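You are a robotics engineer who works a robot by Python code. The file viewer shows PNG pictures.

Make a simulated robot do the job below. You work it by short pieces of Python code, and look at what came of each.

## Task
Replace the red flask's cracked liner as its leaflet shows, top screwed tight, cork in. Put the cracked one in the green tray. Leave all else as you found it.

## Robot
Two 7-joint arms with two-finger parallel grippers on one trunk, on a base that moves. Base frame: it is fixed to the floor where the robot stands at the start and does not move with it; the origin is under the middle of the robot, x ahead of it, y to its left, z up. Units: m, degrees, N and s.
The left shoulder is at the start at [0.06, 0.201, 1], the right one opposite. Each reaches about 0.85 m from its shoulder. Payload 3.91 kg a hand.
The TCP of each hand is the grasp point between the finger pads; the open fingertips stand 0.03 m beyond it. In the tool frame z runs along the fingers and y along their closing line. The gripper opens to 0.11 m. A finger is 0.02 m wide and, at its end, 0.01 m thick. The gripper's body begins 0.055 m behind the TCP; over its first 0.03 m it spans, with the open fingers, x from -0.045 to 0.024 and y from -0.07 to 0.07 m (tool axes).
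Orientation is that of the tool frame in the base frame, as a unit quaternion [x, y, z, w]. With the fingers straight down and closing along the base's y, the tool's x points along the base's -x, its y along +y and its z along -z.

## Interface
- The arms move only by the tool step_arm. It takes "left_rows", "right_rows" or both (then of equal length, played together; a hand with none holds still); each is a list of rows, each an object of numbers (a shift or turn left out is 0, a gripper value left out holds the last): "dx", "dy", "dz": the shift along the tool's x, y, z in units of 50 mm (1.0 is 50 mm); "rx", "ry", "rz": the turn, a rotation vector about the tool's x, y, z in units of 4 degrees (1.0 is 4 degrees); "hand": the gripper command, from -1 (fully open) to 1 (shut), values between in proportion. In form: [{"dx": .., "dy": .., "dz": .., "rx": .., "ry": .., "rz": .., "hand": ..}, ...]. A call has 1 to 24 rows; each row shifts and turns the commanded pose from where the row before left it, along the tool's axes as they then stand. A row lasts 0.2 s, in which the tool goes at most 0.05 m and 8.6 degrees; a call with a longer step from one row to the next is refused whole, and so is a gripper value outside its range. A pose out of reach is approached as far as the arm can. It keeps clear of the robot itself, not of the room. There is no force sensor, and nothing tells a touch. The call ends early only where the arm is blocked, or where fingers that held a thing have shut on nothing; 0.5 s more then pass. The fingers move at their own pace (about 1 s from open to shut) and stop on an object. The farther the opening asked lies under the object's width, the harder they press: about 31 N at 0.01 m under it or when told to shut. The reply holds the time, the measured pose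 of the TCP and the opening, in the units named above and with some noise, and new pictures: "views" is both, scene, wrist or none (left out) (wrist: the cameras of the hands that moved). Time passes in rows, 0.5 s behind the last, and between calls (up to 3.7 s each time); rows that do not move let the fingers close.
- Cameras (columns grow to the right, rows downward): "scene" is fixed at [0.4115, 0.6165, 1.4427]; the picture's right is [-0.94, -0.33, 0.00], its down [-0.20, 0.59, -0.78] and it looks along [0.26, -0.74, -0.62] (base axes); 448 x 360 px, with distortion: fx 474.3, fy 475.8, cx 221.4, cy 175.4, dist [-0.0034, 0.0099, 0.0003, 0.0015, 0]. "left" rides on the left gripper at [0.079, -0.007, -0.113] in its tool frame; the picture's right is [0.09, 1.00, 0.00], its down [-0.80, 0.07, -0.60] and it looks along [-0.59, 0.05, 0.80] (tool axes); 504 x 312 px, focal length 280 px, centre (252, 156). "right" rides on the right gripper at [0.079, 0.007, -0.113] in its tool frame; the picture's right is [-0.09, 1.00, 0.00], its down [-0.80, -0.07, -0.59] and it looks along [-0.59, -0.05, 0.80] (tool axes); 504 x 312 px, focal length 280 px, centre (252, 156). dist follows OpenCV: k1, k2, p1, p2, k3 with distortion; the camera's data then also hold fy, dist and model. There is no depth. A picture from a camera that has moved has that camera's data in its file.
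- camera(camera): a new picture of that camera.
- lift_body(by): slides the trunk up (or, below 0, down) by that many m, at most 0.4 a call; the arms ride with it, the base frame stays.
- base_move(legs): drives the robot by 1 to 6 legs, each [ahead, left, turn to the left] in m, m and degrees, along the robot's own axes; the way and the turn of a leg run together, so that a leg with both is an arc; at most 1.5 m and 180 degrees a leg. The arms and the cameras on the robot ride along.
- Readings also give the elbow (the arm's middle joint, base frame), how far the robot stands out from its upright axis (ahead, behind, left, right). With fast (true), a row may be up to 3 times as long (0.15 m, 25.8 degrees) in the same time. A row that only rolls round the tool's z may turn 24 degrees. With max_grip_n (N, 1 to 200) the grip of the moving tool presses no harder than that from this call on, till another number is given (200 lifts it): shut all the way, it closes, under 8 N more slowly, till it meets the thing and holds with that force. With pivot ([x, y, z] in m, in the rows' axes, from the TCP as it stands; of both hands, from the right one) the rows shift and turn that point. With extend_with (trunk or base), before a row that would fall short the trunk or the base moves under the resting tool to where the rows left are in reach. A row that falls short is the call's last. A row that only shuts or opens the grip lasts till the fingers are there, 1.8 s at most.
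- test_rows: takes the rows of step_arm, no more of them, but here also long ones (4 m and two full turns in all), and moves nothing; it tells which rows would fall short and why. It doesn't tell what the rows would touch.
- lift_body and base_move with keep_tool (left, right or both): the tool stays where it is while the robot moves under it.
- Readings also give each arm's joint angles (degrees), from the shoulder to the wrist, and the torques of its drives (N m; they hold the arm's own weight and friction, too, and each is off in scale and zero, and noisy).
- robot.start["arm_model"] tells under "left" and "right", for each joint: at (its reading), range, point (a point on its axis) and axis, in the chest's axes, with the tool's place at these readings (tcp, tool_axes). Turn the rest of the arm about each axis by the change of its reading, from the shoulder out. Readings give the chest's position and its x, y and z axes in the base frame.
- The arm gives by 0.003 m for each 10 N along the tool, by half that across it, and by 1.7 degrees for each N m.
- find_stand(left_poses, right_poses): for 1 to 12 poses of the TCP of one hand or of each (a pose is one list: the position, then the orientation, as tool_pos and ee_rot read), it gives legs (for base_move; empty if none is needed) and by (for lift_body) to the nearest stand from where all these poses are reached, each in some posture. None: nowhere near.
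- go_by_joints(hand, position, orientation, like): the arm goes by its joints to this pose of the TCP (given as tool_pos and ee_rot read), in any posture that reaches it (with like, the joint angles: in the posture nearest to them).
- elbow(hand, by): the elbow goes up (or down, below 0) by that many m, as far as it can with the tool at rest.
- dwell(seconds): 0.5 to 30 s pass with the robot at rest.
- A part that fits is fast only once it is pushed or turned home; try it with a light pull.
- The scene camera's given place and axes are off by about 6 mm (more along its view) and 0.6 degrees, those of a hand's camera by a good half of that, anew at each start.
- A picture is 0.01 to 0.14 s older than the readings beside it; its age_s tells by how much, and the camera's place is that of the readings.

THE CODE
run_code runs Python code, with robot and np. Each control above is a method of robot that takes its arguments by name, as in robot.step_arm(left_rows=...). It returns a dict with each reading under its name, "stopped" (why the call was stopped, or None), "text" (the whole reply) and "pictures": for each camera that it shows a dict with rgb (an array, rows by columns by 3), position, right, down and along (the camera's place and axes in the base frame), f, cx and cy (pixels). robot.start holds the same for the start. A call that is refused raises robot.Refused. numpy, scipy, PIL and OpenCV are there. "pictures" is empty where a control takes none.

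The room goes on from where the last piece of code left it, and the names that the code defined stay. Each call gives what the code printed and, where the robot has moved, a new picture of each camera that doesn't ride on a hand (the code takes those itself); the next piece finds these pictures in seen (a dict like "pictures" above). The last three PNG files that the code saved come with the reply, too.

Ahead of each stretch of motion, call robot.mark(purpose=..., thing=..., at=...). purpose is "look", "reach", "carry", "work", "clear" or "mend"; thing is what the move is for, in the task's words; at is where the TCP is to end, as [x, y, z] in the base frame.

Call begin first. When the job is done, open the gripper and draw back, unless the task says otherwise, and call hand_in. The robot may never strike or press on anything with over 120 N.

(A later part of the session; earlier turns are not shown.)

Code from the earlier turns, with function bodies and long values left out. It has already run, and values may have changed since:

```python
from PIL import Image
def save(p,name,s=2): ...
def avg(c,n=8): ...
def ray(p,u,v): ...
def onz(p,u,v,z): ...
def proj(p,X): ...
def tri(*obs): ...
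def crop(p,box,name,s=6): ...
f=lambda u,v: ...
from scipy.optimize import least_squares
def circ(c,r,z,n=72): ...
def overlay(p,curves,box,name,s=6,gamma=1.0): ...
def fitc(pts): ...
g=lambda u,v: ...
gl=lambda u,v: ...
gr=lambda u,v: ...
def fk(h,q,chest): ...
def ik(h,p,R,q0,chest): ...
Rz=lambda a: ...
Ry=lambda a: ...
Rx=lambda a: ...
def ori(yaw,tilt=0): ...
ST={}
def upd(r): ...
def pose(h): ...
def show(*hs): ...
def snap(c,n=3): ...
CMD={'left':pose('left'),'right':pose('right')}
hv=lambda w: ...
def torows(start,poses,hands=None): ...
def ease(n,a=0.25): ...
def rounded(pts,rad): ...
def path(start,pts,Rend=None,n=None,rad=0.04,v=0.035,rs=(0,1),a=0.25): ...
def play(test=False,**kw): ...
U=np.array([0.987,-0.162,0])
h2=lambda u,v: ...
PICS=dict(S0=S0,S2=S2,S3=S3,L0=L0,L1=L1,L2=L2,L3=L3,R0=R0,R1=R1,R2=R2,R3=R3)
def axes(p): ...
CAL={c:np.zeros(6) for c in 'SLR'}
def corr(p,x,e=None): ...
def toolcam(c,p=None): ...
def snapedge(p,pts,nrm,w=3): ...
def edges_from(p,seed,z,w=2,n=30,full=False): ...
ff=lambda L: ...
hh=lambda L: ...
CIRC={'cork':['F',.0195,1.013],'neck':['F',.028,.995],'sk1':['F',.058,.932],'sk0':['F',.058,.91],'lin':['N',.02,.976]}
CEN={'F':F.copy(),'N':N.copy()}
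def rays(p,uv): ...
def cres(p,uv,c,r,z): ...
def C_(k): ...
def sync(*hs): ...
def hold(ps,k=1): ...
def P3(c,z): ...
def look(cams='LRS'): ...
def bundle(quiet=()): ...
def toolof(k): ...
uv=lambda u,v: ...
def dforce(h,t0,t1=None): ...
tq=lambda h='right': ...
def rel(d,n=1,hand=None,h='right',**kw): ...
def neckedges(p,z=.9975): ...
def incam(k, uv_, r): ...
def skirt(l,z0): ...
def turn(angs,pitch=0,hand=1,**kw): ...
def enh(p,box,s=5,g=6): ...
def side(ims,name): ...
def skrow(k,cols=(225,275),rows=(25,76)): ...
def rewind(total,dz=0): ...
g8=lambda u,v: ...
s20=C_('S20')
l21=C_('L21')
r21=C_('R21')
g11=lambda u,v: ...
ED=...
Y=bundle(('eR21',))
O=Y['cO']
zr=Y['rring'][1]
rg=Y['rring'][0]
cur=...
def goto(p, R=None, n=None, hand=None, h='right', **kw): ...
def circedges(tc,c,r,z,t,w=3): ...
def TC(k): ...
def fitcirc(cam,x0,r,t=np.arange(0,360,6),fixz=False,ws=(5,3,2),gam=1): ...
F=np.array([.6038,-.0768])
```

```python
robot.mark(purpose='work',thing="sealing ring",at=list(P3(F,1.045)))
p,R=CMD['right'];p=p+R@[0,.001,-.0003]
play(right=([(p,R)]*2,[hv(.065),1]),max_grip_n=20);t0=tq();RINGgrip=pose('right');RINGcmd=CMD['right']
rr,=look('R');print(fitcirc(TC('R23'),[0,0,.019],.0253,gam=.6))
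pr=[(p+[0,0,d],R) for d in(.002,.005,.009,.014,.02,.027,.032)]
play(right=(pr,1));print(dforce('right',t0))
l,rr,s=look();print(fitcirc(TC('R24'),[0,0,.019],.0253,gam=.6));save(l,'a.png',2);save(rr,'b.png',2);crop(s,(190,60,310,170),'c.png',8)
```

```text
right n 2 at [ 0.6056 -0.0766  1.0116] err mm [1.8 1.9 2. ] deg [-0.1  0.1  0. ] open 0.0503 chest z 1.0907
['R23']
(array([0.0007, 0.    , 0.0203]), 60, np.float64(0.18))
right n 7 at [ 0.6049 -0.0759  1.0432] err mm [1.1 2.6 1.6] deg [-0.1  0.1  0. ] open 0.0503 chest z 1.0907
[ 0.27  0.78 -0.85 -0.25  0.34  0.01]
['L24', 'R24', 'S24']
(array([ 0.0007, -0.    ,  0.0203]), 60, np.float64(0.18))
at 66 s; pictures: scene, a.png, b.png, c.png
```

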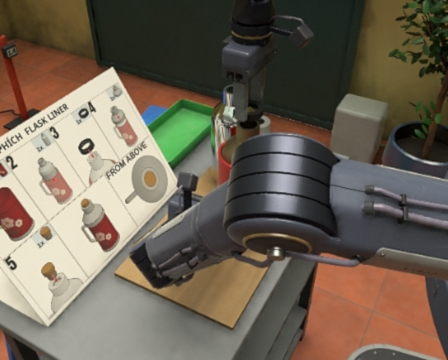

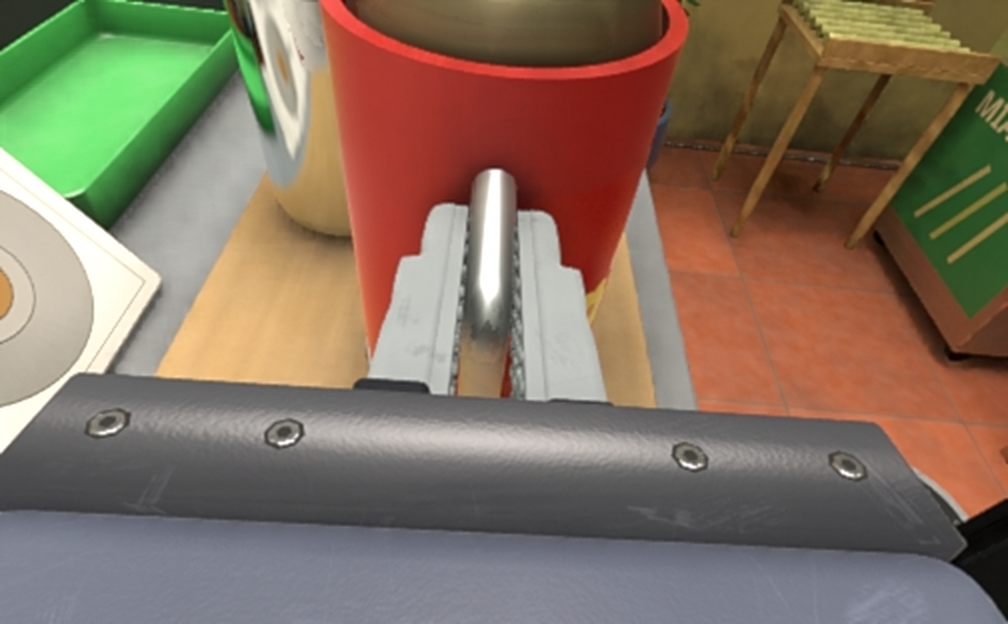

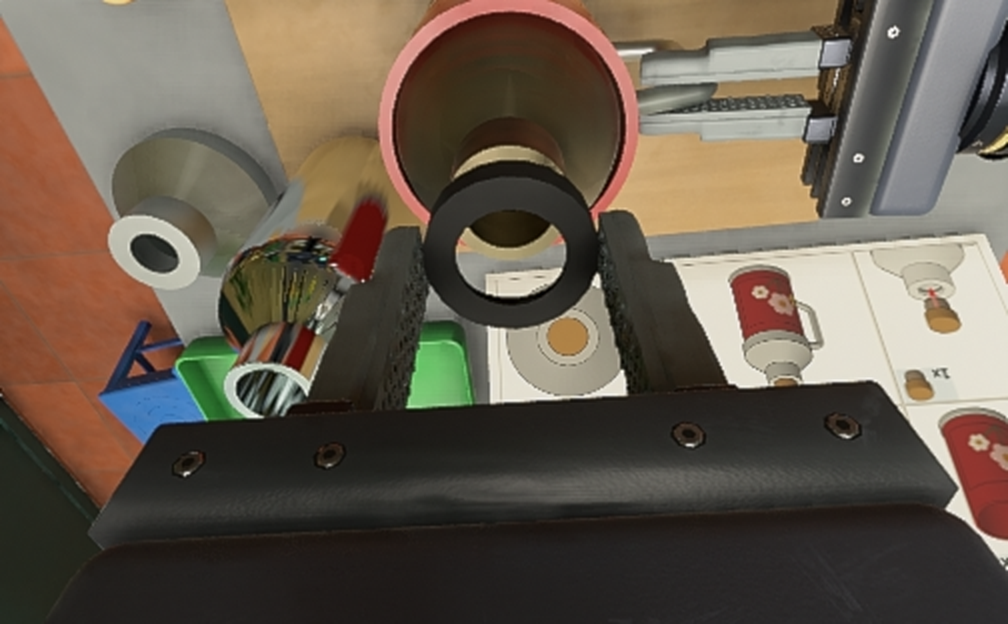

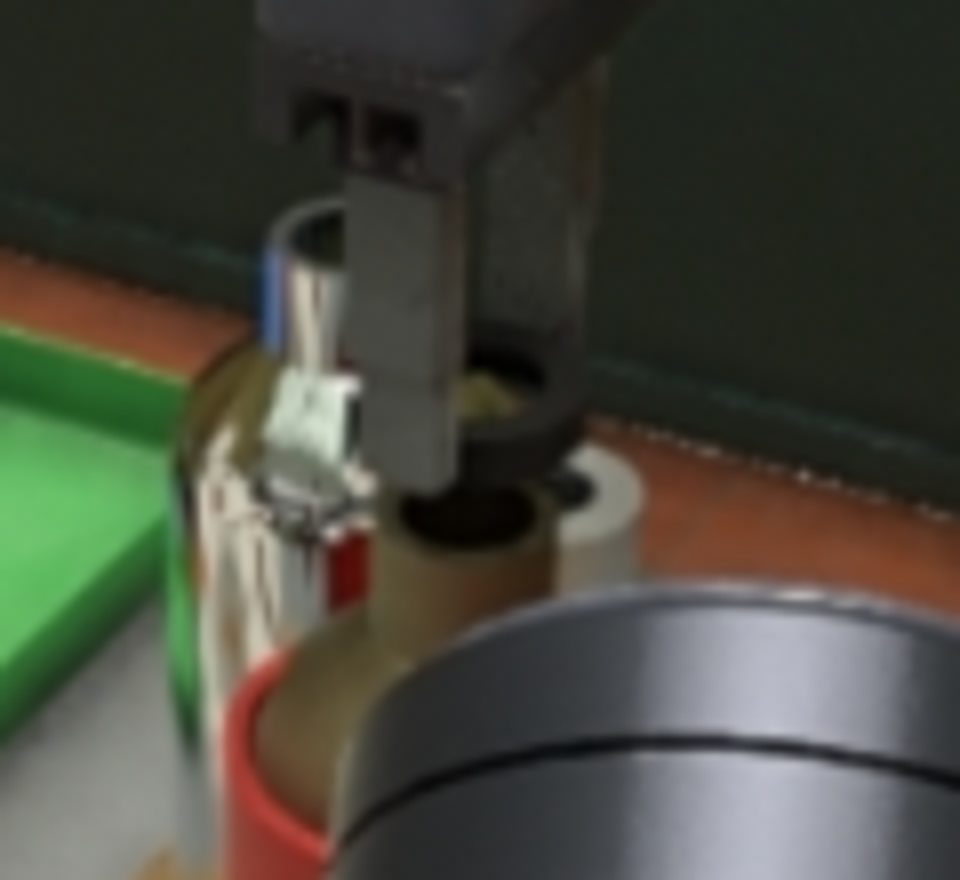

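```python
print('old lip',fitcirc(C_('R24'),[*F,.988],.0212,t=np.r_[140:225:4,-35:35:4]))
RG=uv(.597,-.215)
robot.mark(purpose='carry',thing="sealing ring",at=list(P3(RG,.7735)))
pr=path(CMD['right'],[P3(RG,1.045),P3(RG,.779)],ori(-10),rad=.07,v=.045,a=.25)+[(P3(RG,.7755),ori(-10))]
print(len(pr),play(test=True,right=(pr,1))['text'])
play(right=(pr,1));t0=tq();rel([0,0,.7722-ST['right_tool_pos'][2]],2);print(dforce('right',t0))
rr,s=look('RS');print(fitcirc(TC('R25'),[0,0,.02],.0253,gam=.6));save(rr,'b.png',2);crop(s,(190,60,310,170),'c.png',8)
```

```text
old lip (array([ 0.6028, -0.0784,  0.9866]), 40, np.float64(0.13))
16 every row is in reach
right n 16 at [ 0.5568 -0.3102  0.7754] err mm [ 2.4 -1.3 -0.1] deg [-0.1  0.1  0. ] open 0.0503 chest z 1.0905
right n 2 at [ 0.5551 -0.3089  0.7739] err mm [0.7 0.  1.6] deg [-0.1  0.2  0. ] open 0.0503 chest z 1.0905
[-3.27 -0.06  1.74 -0.42 -0.76 -0.07]
['R25', 'S25']
(array([ 0.0008, -0.    ,  0.0199]), 60, np.float64(0.15))
at 70 s; pictures: scene, b.png, c.png
```

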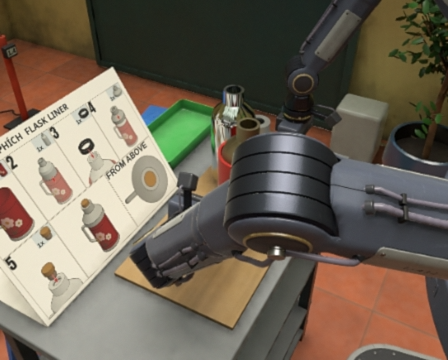

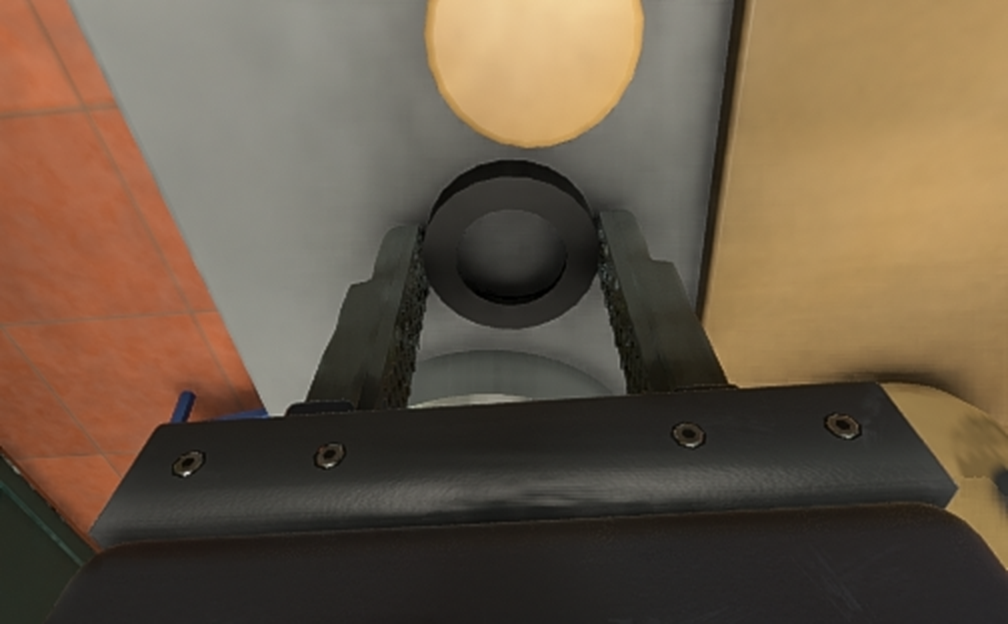

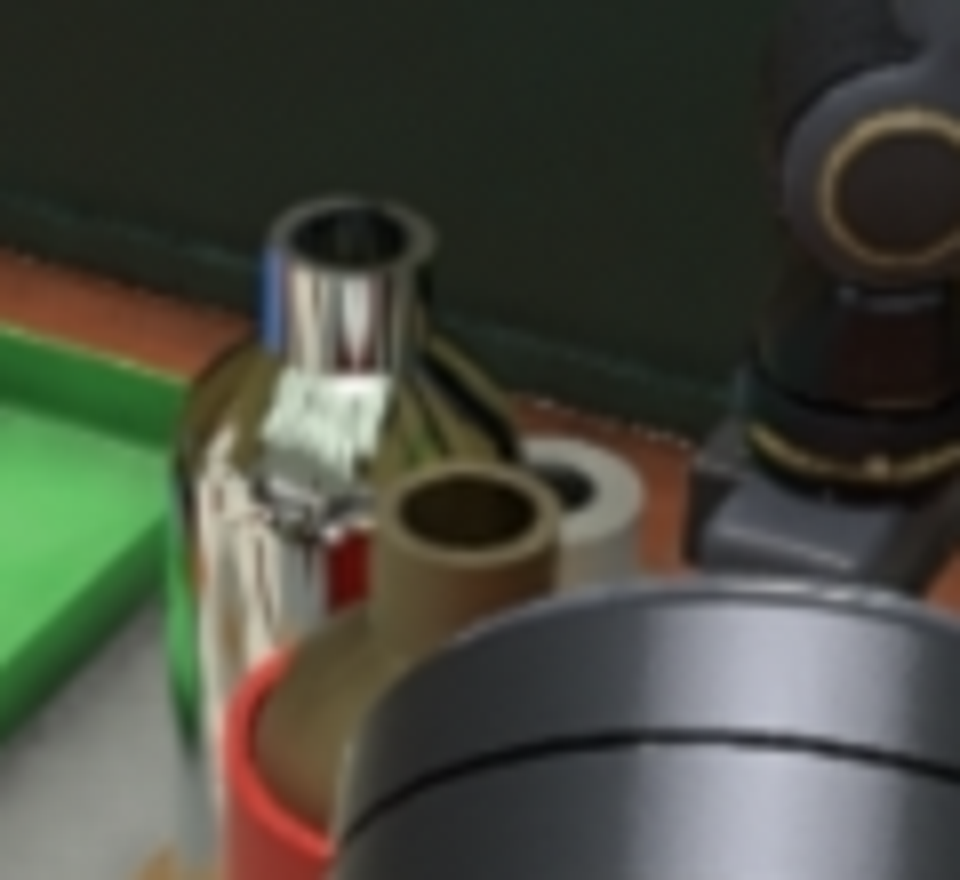

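```python
RGpose=pose('right');RGcmd=CMD['right']
TR=uv(.897,-.177)
for tilt in(30,35):
    Ro=ori(-10,tilt);G=P3(F,.995)-.0083*U
    ps=[(P3(RG,1.06),ori(-10)),(G+[0,0,.05],Ro),(G,Ro),(G+[0,0,.12],Ro),(G+[0,0,.24],Ro),(P3((TR+F)/2,1.235)-.0083*U,Ro),(P3(TR,1.2)-.0083*U,Ro),(P3(TR,1.1)-.0083*U,Ro),(P3(TR,.975)-.0083*U,Ro)]
    print(tilt,play(test=True,right=(ps,None))['text'])
    q=np.array(ST['right_joint angles'])
    for p,R in ps: q,e=ik('right',p,R,q,np.array(ST['chest position']));print(q.round(),round(e,3))
print('old lip scene',fitcirc(C_('S25'),[*F,.988],.0155,fixz=True,ws=(2,2)))
```

```text
30 right hand would fall short: row 7 (row 7: joint 4 at its end (1 is at the shoulder); short by 0.032 m and 0.0 degrees; another posture of the arm reaches the last pose; with extend_with the robot looks for a place from which the rows are in reach)
[ 13.  20.  10.  92. -25.  68.  15.] 0.0
[-21.  30.   9. 105. -61.  46.  77.] 0.0
[-21.  35.   5. 108. -69.  39.  87.] 0.0
[-21.  24.  13.  99. -53.  55.  67.] 0.0
[-23.  21.  17.  82. -45.  73.  55.] 0.0
[ -7.  32.  16.  58. -42.  72.  30.] 0.0
[ -0.  62.  18.   2. -41.  82.   1.] 1.328
[  7.  59.  18.  27. -40.  66.  10.] 0.0
[ 12.  62.  15.  42. -43.  49.  17.] 0.0
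35 every row is in reach
[ 13.  20.  10.  92. -25.  68.  15.] 0.0
[-19.  30.  12. 109. -71.  45.  87.] 0.0
[-20.  35.   8. 111. -81.  41.  98.] 0.0
[-18.  24.  17. 102. -61.  54.  75.] 0.0
[-20.  20.  22.  86. -52.  70.  60.] 0.0
[ -4.  30.  20.  64. -48.  66.  35.] 0.0
[  0.  62.  23.   2. -45.  79.   1.] 0.086
[ 10.  54.  21.  38. -46.  57.  15.] 0.0
[ 14.  60.  17.  49. -50.  41.  23.] 0.0
old lip scene (array([ 0.6041, -0.0769,  0.988 ]), 60, np.float64(0.12))
at 70 s; pictures: scene
```

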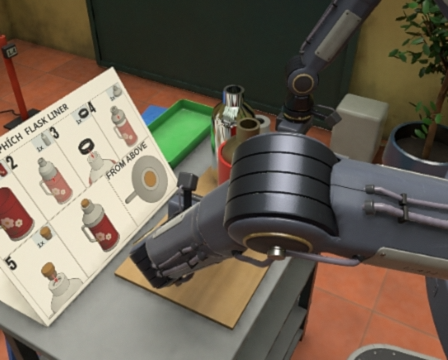

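```python
robot.mark(purpose='clear',thing="sealing ring",at=list(P3(RG,.85)))
play(right=([CMD['right']]*3,hv(.072)),max_grip_n=200)
rr,=look('R');print(fitcirc(TC('R26'),[0,0,.02],.0253,gam=.6));RGpose=pose('right')
Ro=ori(0,38);G=P3(F,.9948)-[.0116,0,0]
robot.mark(purpose='reach',thing="cracked liner",at=list(G))
pr=path(CMD['right'],[P3(RG,1.06),G+[-.03,0,.065],G-[0,0,.001]],Ro,rad=.07,v=.045,rs=(.25,.85),a=.2)
print(len(pr),play(test=True,right=(pr,hv(.075)))['text'])
play(right=(pr,hv(.075)));show('right')
l,rr,s=look();print(fitcirc(rr,[*F,.988],.0212));save(rr,'b.png',2);crop(s,(190,60,310,170),'c.png',8)
```

```text
right n 3 at [ 0.5565 -0.3088  0.773 ] err mm [2.1 0.1 0.7] deg [-0.1  0.2  0. ] open 0.0724 chest z 1.0905
['R26']
(array([ 0.0003, -0.0003,  0.0192]), 60, np.float64(0.11))
16 every row is in reach
right n 16 at [ 0.5921 -0.0759  0.9939] err mm [-0.1  0.9  0.1] deg [-0.1  0.2 -0. ] open 0.0753 chest z 1.0906
right [0.5921, -0.0759, 0.9939] [0.0, 0.946, -0.001, 0.324] open 0.0753 q [-16.2, 32.6, 9.9, 116.1, -91.7, 34.7, 97.8] tau [-4.15, -11.2, 2.46, -3.88, -0.41, 0.01, 0.15]
['L27', 'R27', 'S27']
(array([ 0.6052, -0.078 ,  0.987 ]), 60, np.float64(0.11))
at 75 s; pictures: scene, b.png, c.png
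```

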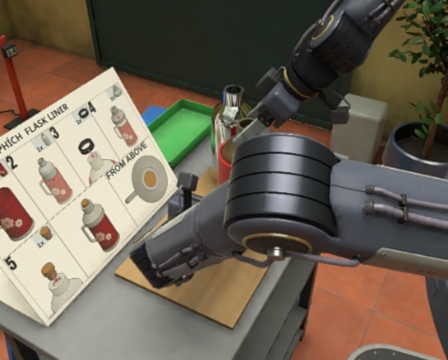

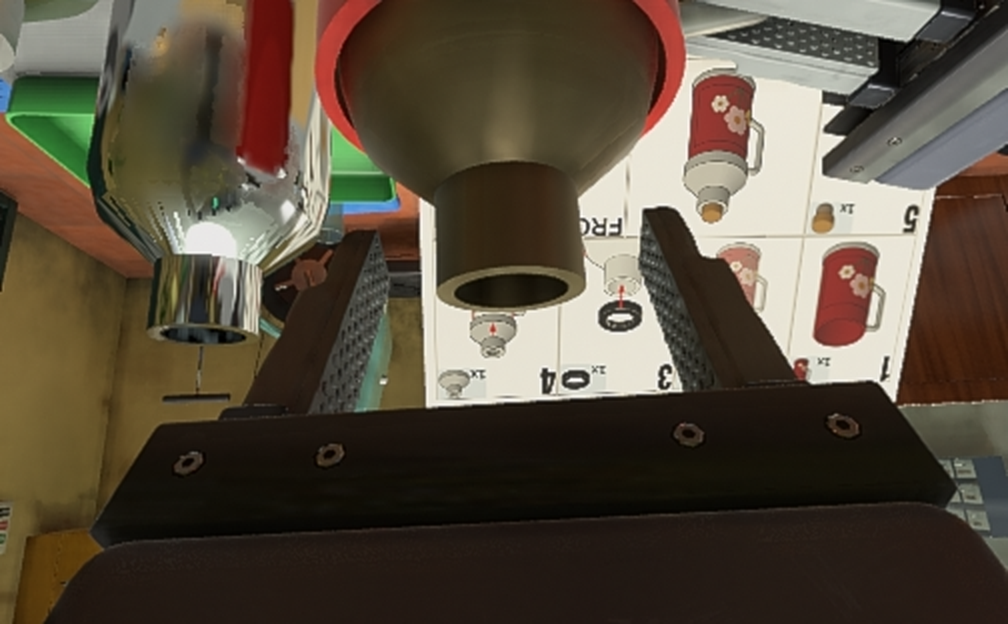

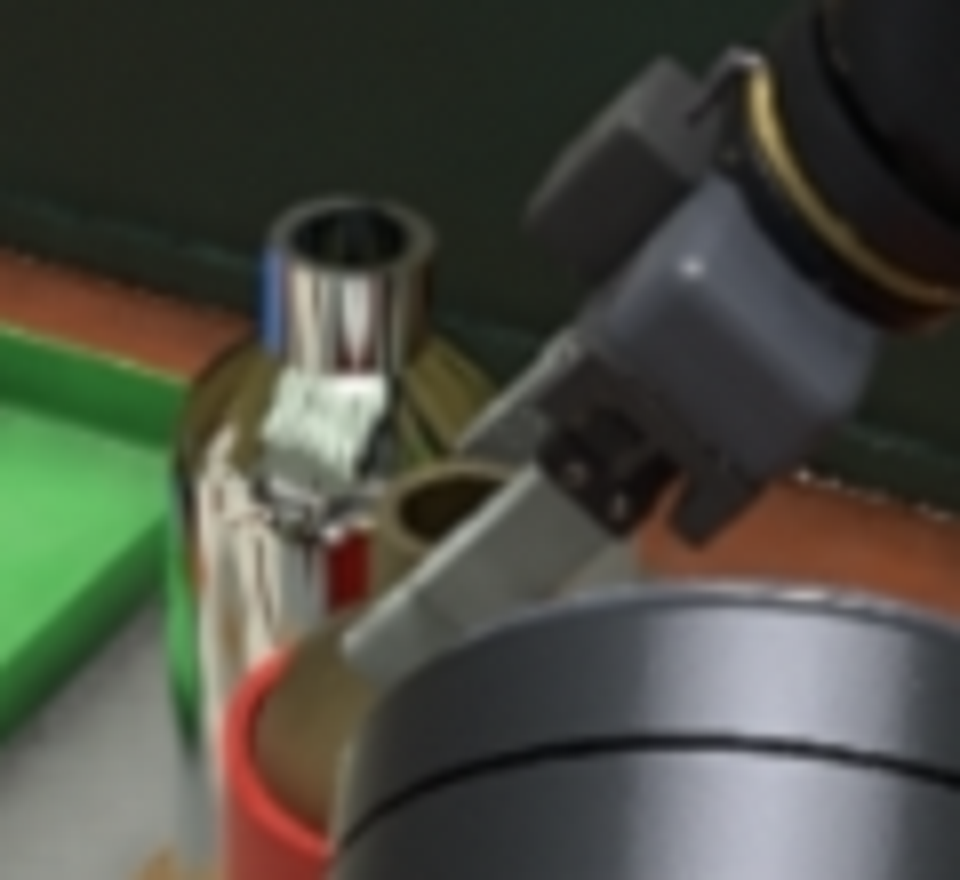

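```python
o,d=ray(rr,*h2(508,161));print('neck base',o+d*(.6052-.0212-o[0])/d[0]);print('new lip',fitcirc(rr,[*Y['cN'],.975],.0212,t=np.arange(-70,50,4),fixz=True,ws=(3,2)))
robot.mark(purpose='carry',thing="cracked liner",at=list(P3(TR,.98)))
p,R=CMD['right'];p=p+[0,-.0004,0]
play(right=([(p,R)]*2,[hv(.06),1]),max_grip_n=20);t0=tq();tl=tq('left');OLDgrip=pose('right')
rr,=look('R');print(fitcirc(rr,[*F,.988],.0212))
pr=[(p+[0,0,d],R) for d in(.002,.005,.01,.018,.028,.036,.04)]
play(right=(pr,1));print(dforce('right',t0),dforce('left',tl));show()
l,rr,s=look();print(fitcirc(rr,[*F,1.028],.0212));save(l,'a.png',2);save(rr,'b.png',2)
```

```text
neck base [ 0.584      -0.07603903  0.95795832]
new lip (array([ 0.6701, -0.2107,  0.975 ]), 28, np.float64(0.16))
right n 2 at [ 0.5922 -0.0771  0.9947] err mm [-0.   0.1  0.9] deg [-0.2  0.2 -0.2] open 0.0415 chest z 1.0905
['R28']
(array([ 0.6066, -0.0772,  0.986 ]), 60, np.float64(0.11))
right n 7 at [ 0.5919 -0.0782  1.0344] err mm [-0.3 -1.   0.6] deg [0.  0.3 0. ] open 0.0414 chest z 1.0906
[-3.   -0.09  0.29 -0.19  0.12 -0.1 ] [ 2.07  0.39 -2.44 -0.67  0.14 -0.42]
left [0.6167, 0.0164, 0.8884] [-0.509, 0.585, -0.412, -0.478] open 0.0117 q [11.9, 71.1, 7.0, 74.3, 52.0, 69.9, 40.8] tau [-5.95, -16.83, 2.45, -2.8, 0.21, 0.21, -0.08]
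right [0.5919, -0.0782, 1.0344] [0.0, 0.946, 0.0, 0.323] open 0.0414 q [-15.9, 27.4, 12.6, 114.1, -80.0, 37.0, 85.6] tau [-4.2, -11.43, 3.11, -5.82, -0.67, -0.12, 0.16]
['L29', 'R29', 'S29']
(array([ 0.6085, -0.0775,  1.0276]), 31, np.float64(0.61))
at 79 s; pictures: scene, a.png, b.png
```

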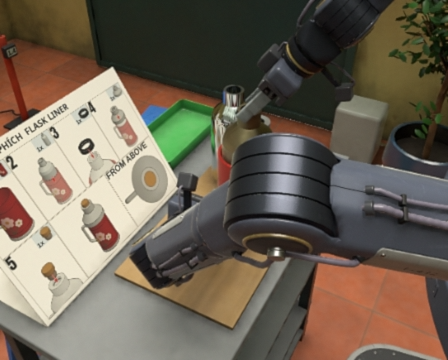

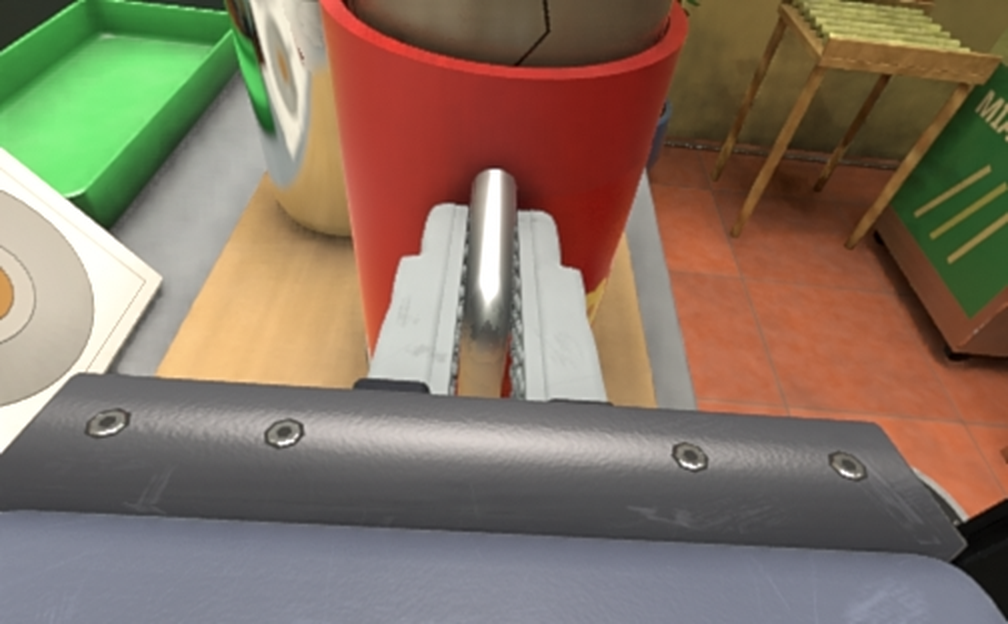

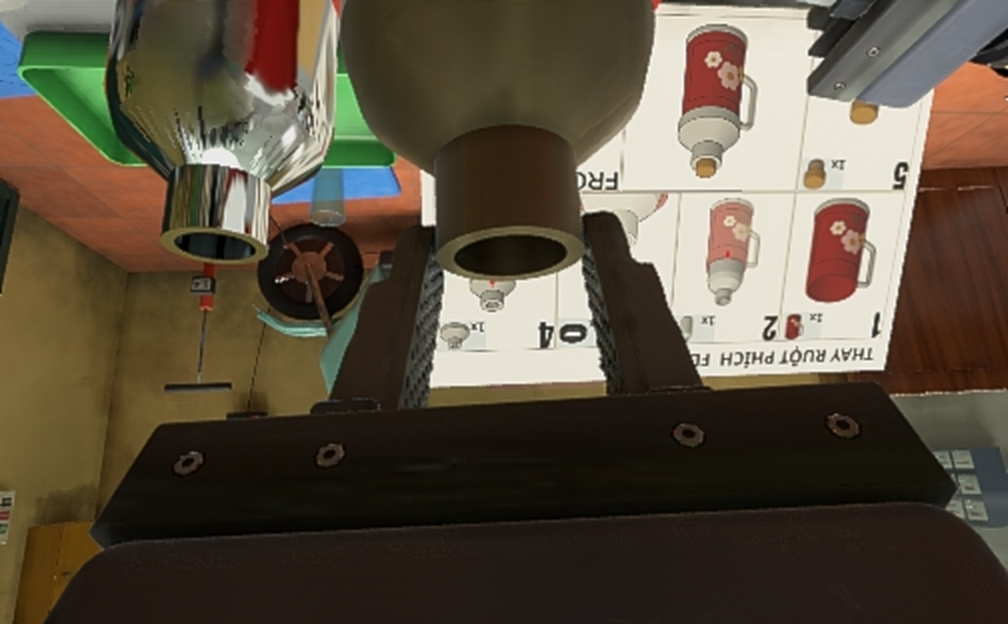

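```python
l,rr,s=look()
for k in('R29','R30'):print(fitcirc(C_(k),[*F,1.017],.0212))
print(fitcirc(C_('S30'),[*F,1.018],.0155,fixz=True,ws=(2,2),t=np.arange(-60,60,5)))
def im(k,box,s=4,gam=1):
    a=PICS[k]['rgb'];a=(255*(a/255.)**gam).astype(np.uint8);i=Image.fromarray(a).crop(box);return i.resize((i.width*s,i.height*s),Image.BICUBIC)
side([im(k,(190,40,320,200),4,.6) for k in('R28','R29','R30')],'a.png')
side([im(k,(210,70,290,160),7,.7) for k in('S27','S30')],'b.png')
for k in('R27','R28','R29'):print(PICS[k]['st']['right_joint torques'],PICS[k]['st']['left_joint torques'])
```

```text
['L30', 'R30', 'S30']
(array([ 0.6038, -0.0777,  1.0162]), 60, np.float64(0.14))
(array([ 0.6039, -0.0777,  1.0162]), 60, np.float64(0.13))
(array([ 0.6013, -0.0732,  1.018 ]), 20, np.float64(0.22))
[-4.15, -11.2, 2.46, -3.88, -0.41, 0.01, 0.15] [-5.65, -16.1, 2.41, -3.07, 0.2, 0.29, -0.13]
[-4.83, -11.25, 3.02, -4.71, -0.35, 0.13, 0.12] [-5.29, -15.95, 2.42, -3.03, 0.26, 0.33, -0.12]
[-4.2, -11.43, 3.11, -5.82, -0.67, -0.12, 0.16] [-5.95, -16.83, 2.45, -2.8, 0.21, 0.21, -0.08]
at 79 s; pictures: a.png, b.png
```

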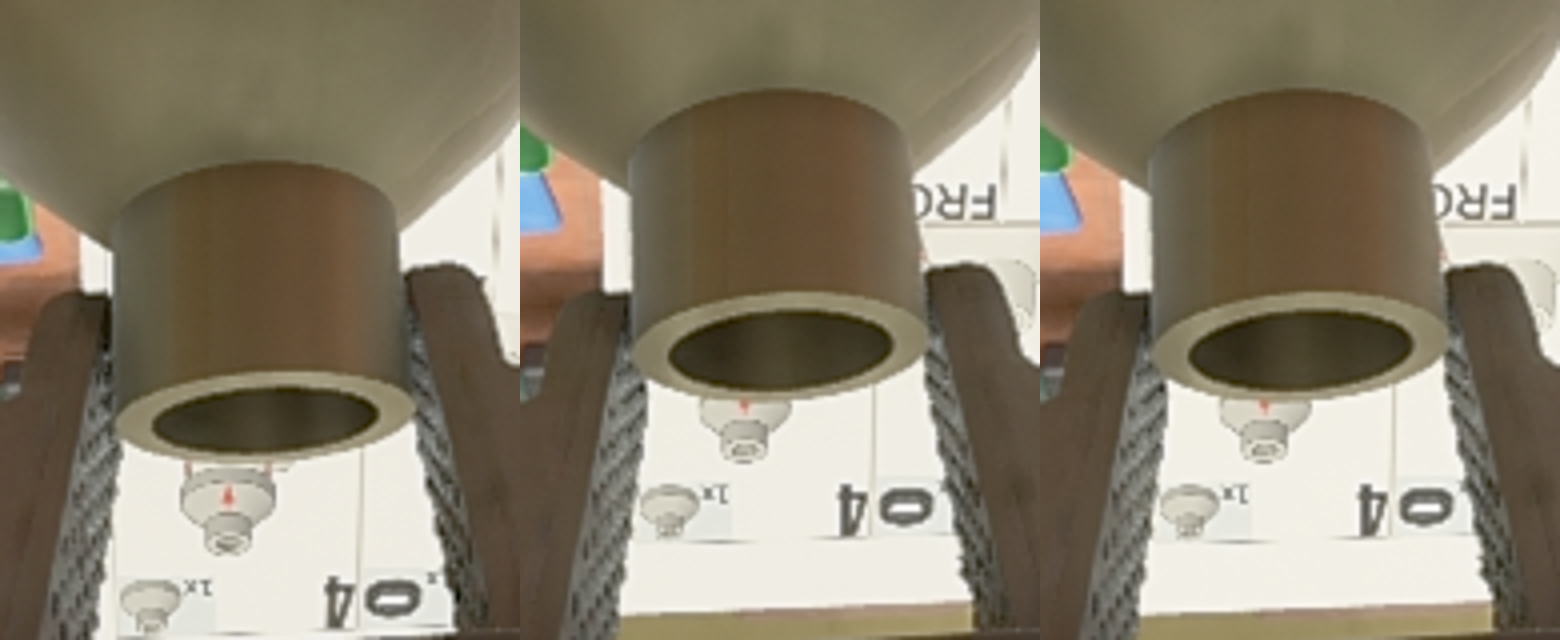

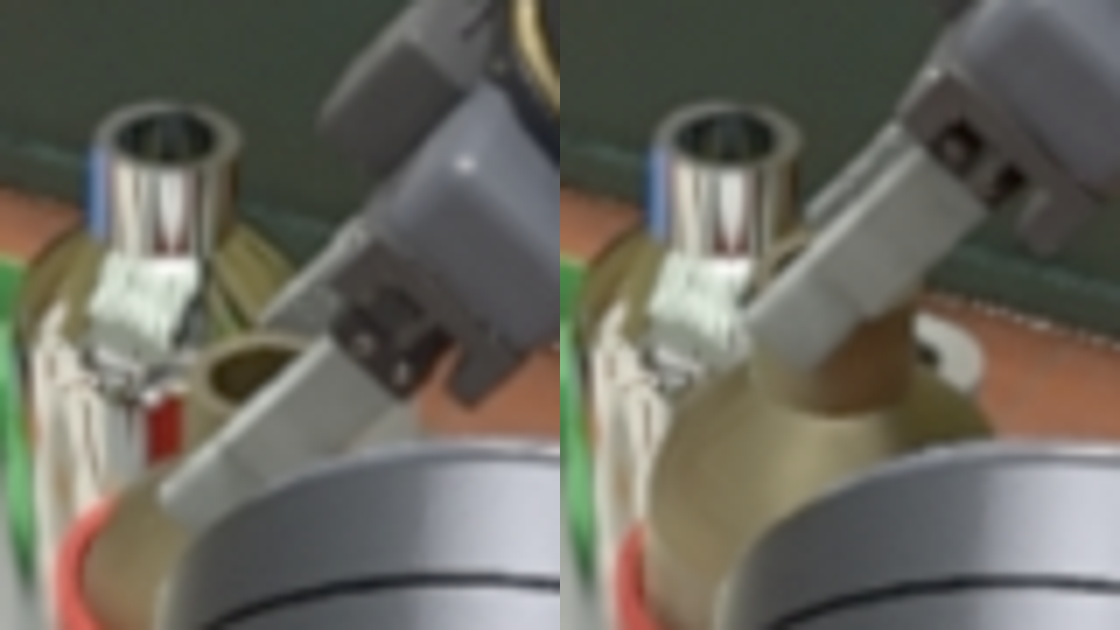

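```python
p,R=CMD['right']
pr=[(p+[0.0005,0.0005,d],R) for d in(0,.003,.01,.022,.038,.052,.06)]
play(right=(pr,1),max_grip_n=26);show()
l,rr,s=look();x=fitcirc(rr,[*F,ST['right_tool_pos'][2]-.018],.0212);print(x,x[0]-toolof('R31'),np.array([0.6038,-0.0777,1.0162])-toolof('R29'));save(l,'a.png',2);save(rr,'b.png',2)
```

```text
right n 7 at [ 0.5938 -0.0771  1.096 ] err mm [ 1.1 -0.4  2.2] deg [-0.1  0.1  0.1] open 0.0408 chest z 1.0906
left [0.6168, 0.0164, 0.8884] [-0.509, 0.585, -0.412, -0.478] open 0.0117 q [11.9, 71.1, 7.0, 74.2, 52.0, 69.9, 40.8] tau [-5.9, -16.89, 2.36, -2.74, 0.18, 0.2, -0.08]
right [0.5938, -0.0771, 1.096] [-0.001, 0.946, -0.001, 0.325] open 0.0408 q [-15.4, 21.7, 16.7, 109.1, -66.7, 42.9, 71.4] tau [-3.67, -10.39, 3.36, -6.71, -0.63, -0.37, 0.03]
['L31', 'R31', 'S31']
(array([ 0.6047, -0.078 ,  1.0772]), 60, np.float64(0.19)) [ 1.06690420e-02 -5.09433814e-05 -1.67788440e-02] [ 1.15706263e-02 -5.60238270e-05 -1.72755892e-02]
at 81 s; pictures: scene, a.png, b.png
```

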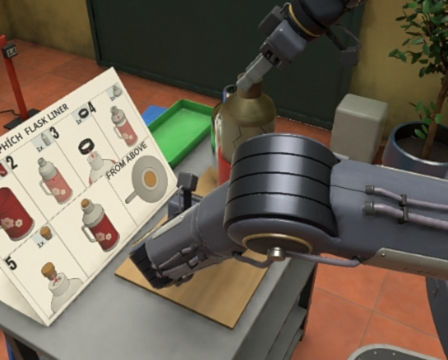

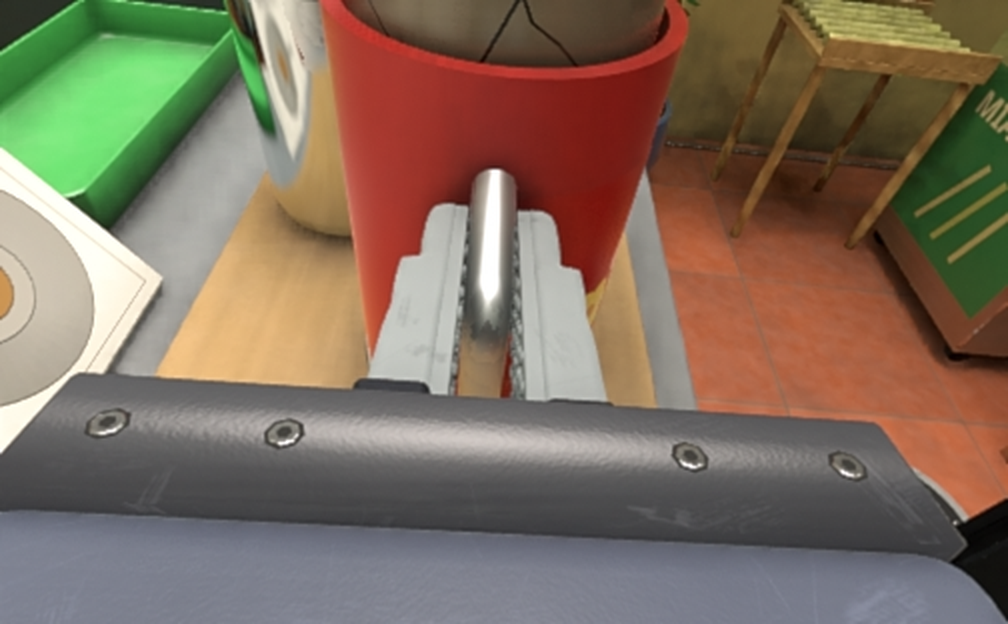

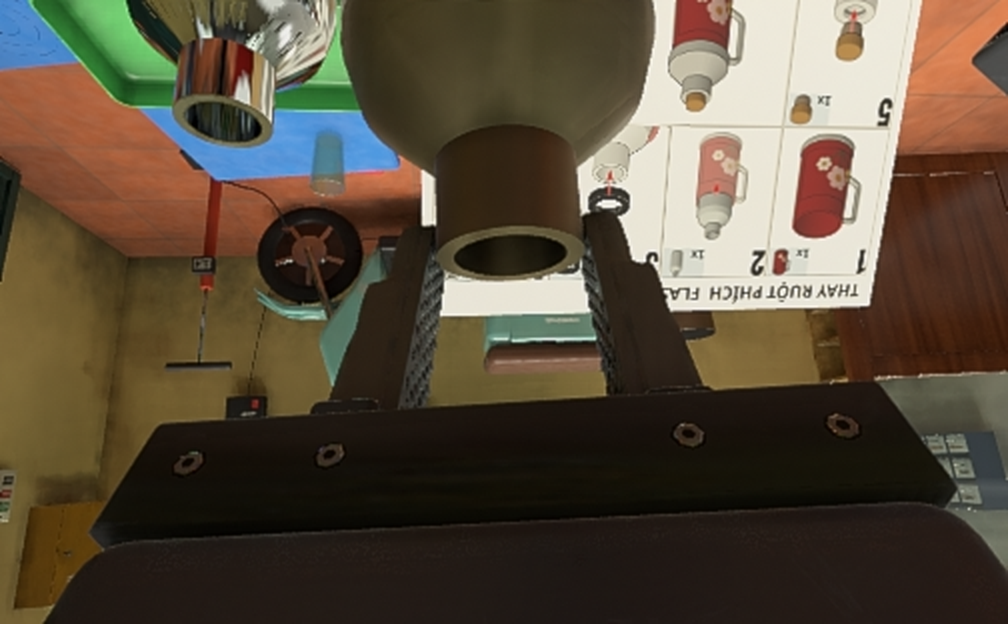

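```python
p,R=CMD['right'];TRt=TR-.011*U[:2]
pr=path(CMD['right'],[P3(p,1.248),P3(uv(.775,-.14),1.245),P3(TRt,1.10),P3(TRt,1.003)],ori(-10,38),rad=.06,v=.03,rs=(.25,.7),a=.2)
print(len(pr),play(test=True,right=(pr[1::2],1))['text'])
N=Y['cN'];print([(round(np.linalg.norm(q[0][:2]+[.011,0]-N),3),round(q[0][2]-.2445,3)) for q in pr[6:22]])
```

```text
27 every row is in reach
[(np.float64(0.144), np.float64(0.978)), (np.float64(0.123), np.float64(0.997)), (np.float64(0.095), np.float64(1.003)), (np.float64(0.067), np.float64(1.002)), (np.float64(0.042), np.float64(1.002)), (np.float64(0.028), np.float64(1.002)), (np.float64(0.039), np.float64(1.001)), (np.float64(0.064), np.float64(0.999)), (np.float64(0.09), np.float64(0.989)), (np.float64(0.115), np.float64(0.973)), (np.float64(0.135), np.float64(0.951)), (np.float64(0.153), np.float64(0.928)), (np.float64(0.172), np.float64(0.905)), (np.float64(0.19), np.float64(0.882)), (np.float64(0.203), np.float64(0.855)), (np.float64(0.21), np.float64(0.827))]
at 81 s; pictures: scene
```

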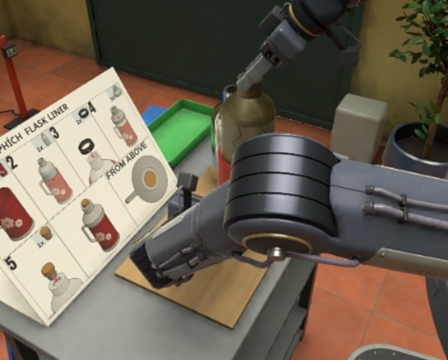

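```python
pr=path(CMD['right'],[P3(p,1.248),P3(uv(.775,-.14),1.245),P3(TRt,1.10),P3(TRt,1.003)],ori(-10,38),rad=.06,n=24,rs=(.25,.7),a=.2)
play(right=(pr,1));show()
l,rr,s=look();x=fitcirc(rr,[*TR,ST['right_tool_pos'][2]-.018],.0212);print(x,x[0]-toolof('R32'))
c=x[0];cur=[circ(c,.0212,c[2]),circ(c,.047,c[2]-.06),circ(c,.047,c[2]-.21),circ(c,.04,c[2]-.227)]
overlay(l,cur,(0,0,150,130),'a.png',6);save(rr,'b.png',2);overlay(s,cur,(120,0,240,180),'c.png',6)
```

```text
right n 24 at [ 0.8455 -0.3162  1.0041] err mm [-0.3  2.   1.1] deg [-0.3  0.1  0.1] open 0.0408 chest z 1.0905
left [0.6168, 0.0163, 0.8885] [-0.509, 0.586, -0.411, -0.478] open 0.0117 q [11.9, 70.9, 7.0, 74.5, 52.0, 69.8, 40.7] tau [-6.02, -16.03, 2.56, -2.75, 0.26, 0.16, -0.07]
right [0.8455, -0.3162, 1.0041] [0.081, 0.942, -0.031, 0.324] open 0.0408 q [11.5, 54.5, 12.8, 53.5, -47.5, 37.7, 24.5] tau [-7.26, -20.45, 3.79, -6.61, -0.17, -0.94, 0.06]
['L32', 'R32', 'S32']
(array([ 0.8777, -0.3253,  0.9775]), 60, np.float64(0.57)) [ 0.03109569 -0.00951496 -0.02535634]
at 87 s; pictures: scene, a.png, b.png, c.png
```

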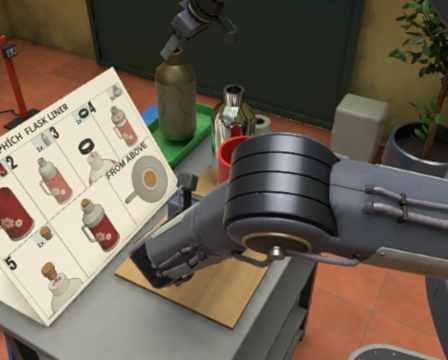

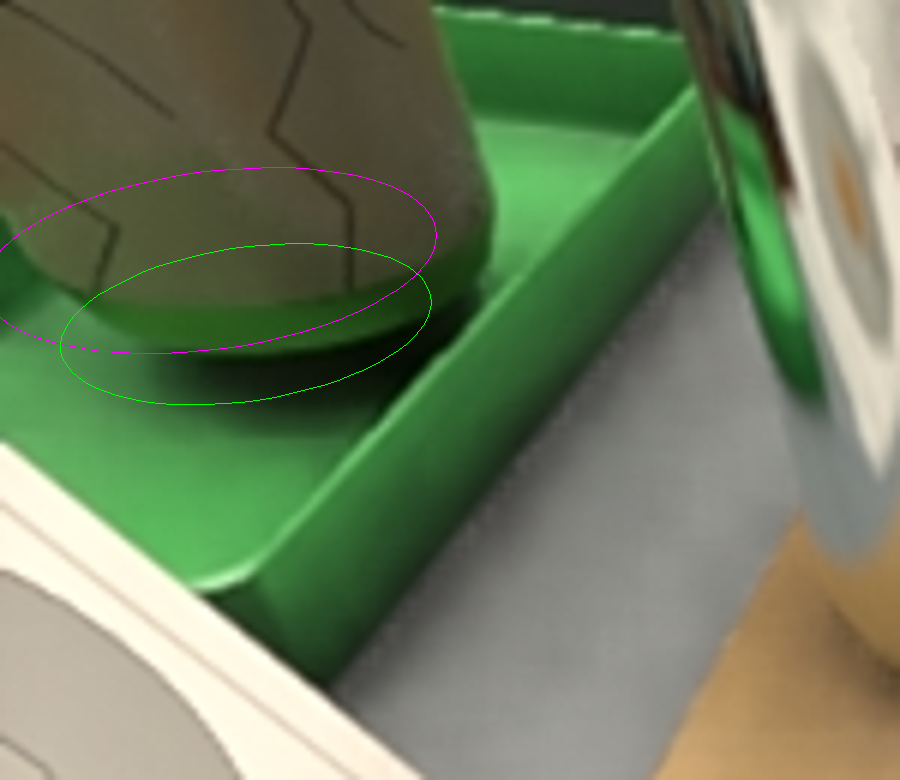

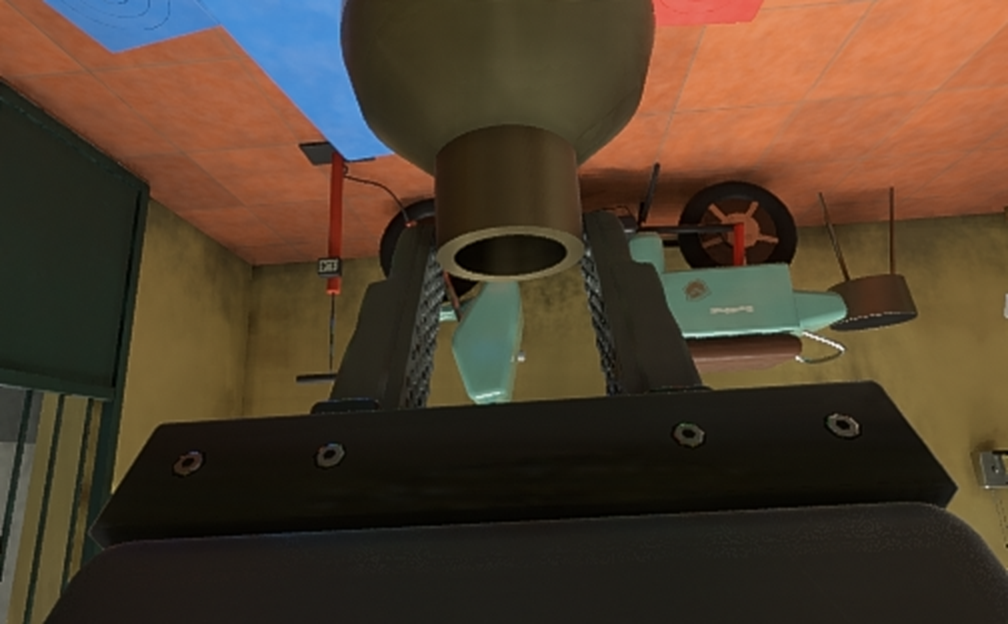

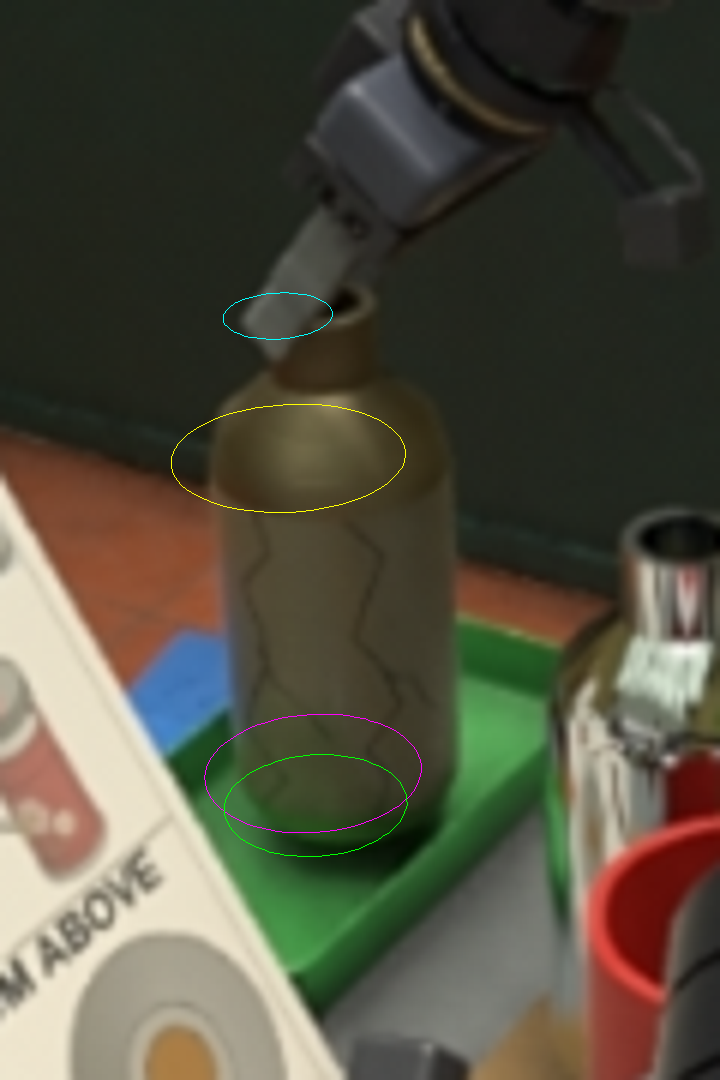

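```python
t0=tq();p,R=CMD['right'];z0=ST['right_tool_pos'][2]
play(right=([(p-[0,0,d],R) for d in(.004,.008,.011,.0135,.015,.016)],1));print(dforce('right',t0),ST['right_tool_pos'][2]-z0)
l,rr,s=look();c=pose('right')[0]+.011*U-[0,0,.0175];cur=[circ(c,.0212,c[2]),circ(c,.047,c[2]-.06),circ(c,.047,c[2]-.21),circ(c,.04,c[2]-.227)]
overlay(l,cur,(0,0,150,130),'a.png',6);overlay(s,cur,(120,0,240,180),'c.png',6)
```

```text
right n 6 at [ 0.847  -0.3173  0.989 ] err mm [1.2 0.9 2. ] deg [-0.2  0.1  0.1] open 0.0408 chest z 1.0905
[-0.36 -0.88 -0.08  0.36 -0.02  0.39] -0.015100000000000002
['L33', 'R33', 'S33']
at 88 s; pictures: scene, a.png, c.png
```

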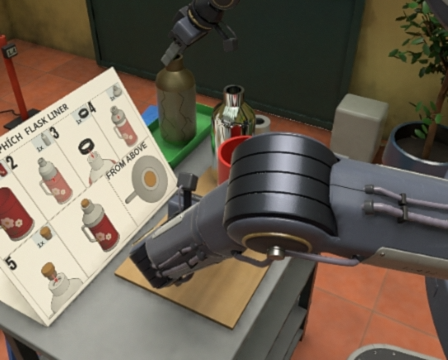

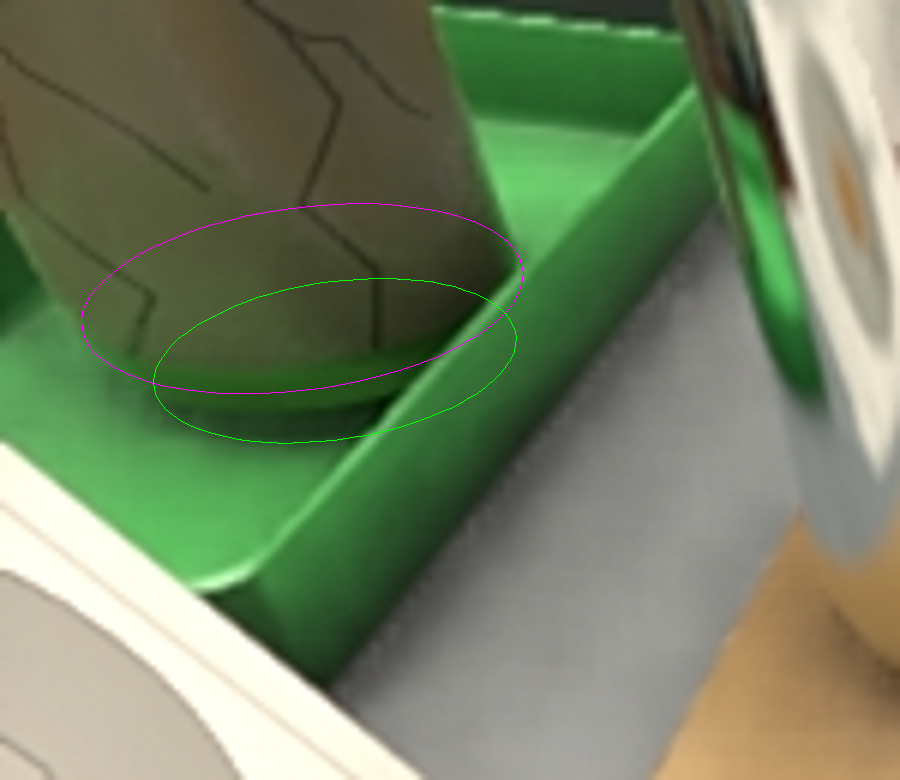

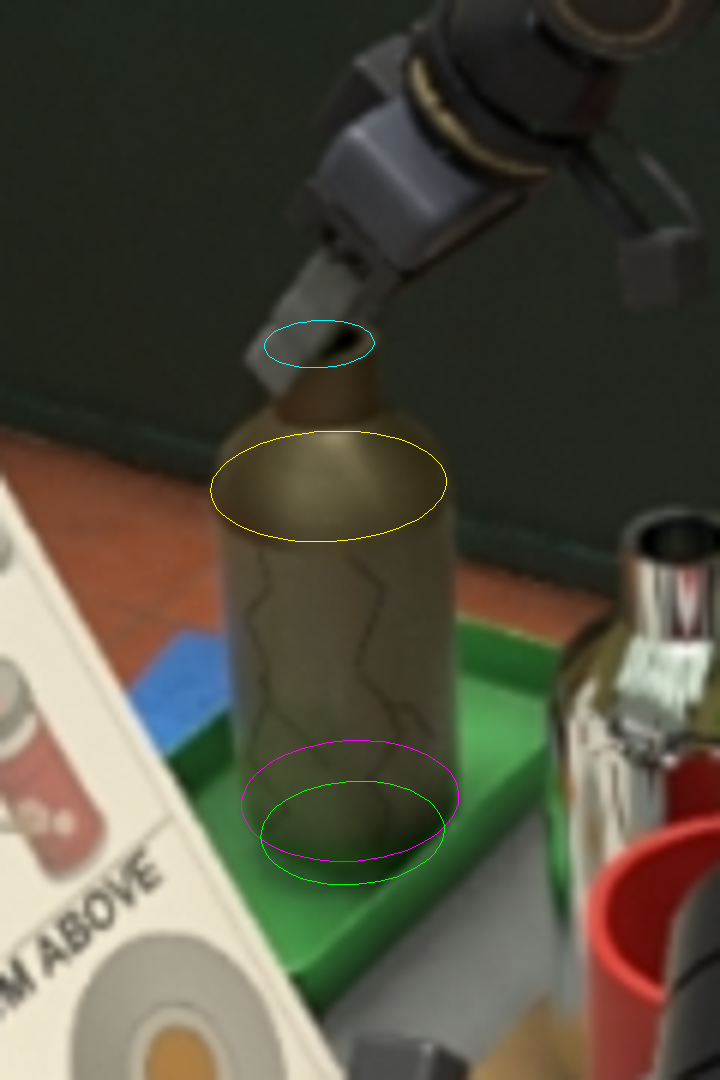

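```python
t0=(t0+tq())/2
for i in range(4):
    rel([0,0,-.003],2);d=dforce('right',t0);print(d,tq()-t0)
    if tq()[1]-t0[1]>1.6:break
l,rr,s=look();side([im(k,(0,0,150,130),5) for k in('L33','L34')],'a.png');save(rr,'b.png',1)
```

```text
right n 2 at [ 0.8461 -0.3173  0.9864] err mm [0.3 0.9 2.4] deg [-0.1 -0.1  0. ] open 0.0408 chest z 1.0905
[ 2.99  0.63  1.95 -0.09  0.55 -0.19] [ 1.01   0.86  -0.41   0.905  0.015  0.15  -0.035]
right n 2 at [ 0.8463 -0.3171  0.9863] err mm [0.5 1.1 5.3] deg [-0.2 -0.2 -0. ] open 0.0408 chest z 1.0906
[ 1.31 -0.81  7.59  0.26  0.42  0.22] [ 1.31   4.69  -1.28   2.775  0.185  0.72   0.055]
['L34', 'R34', 'S34']
at 90 s; pictures: scene, a.png, b.png
```

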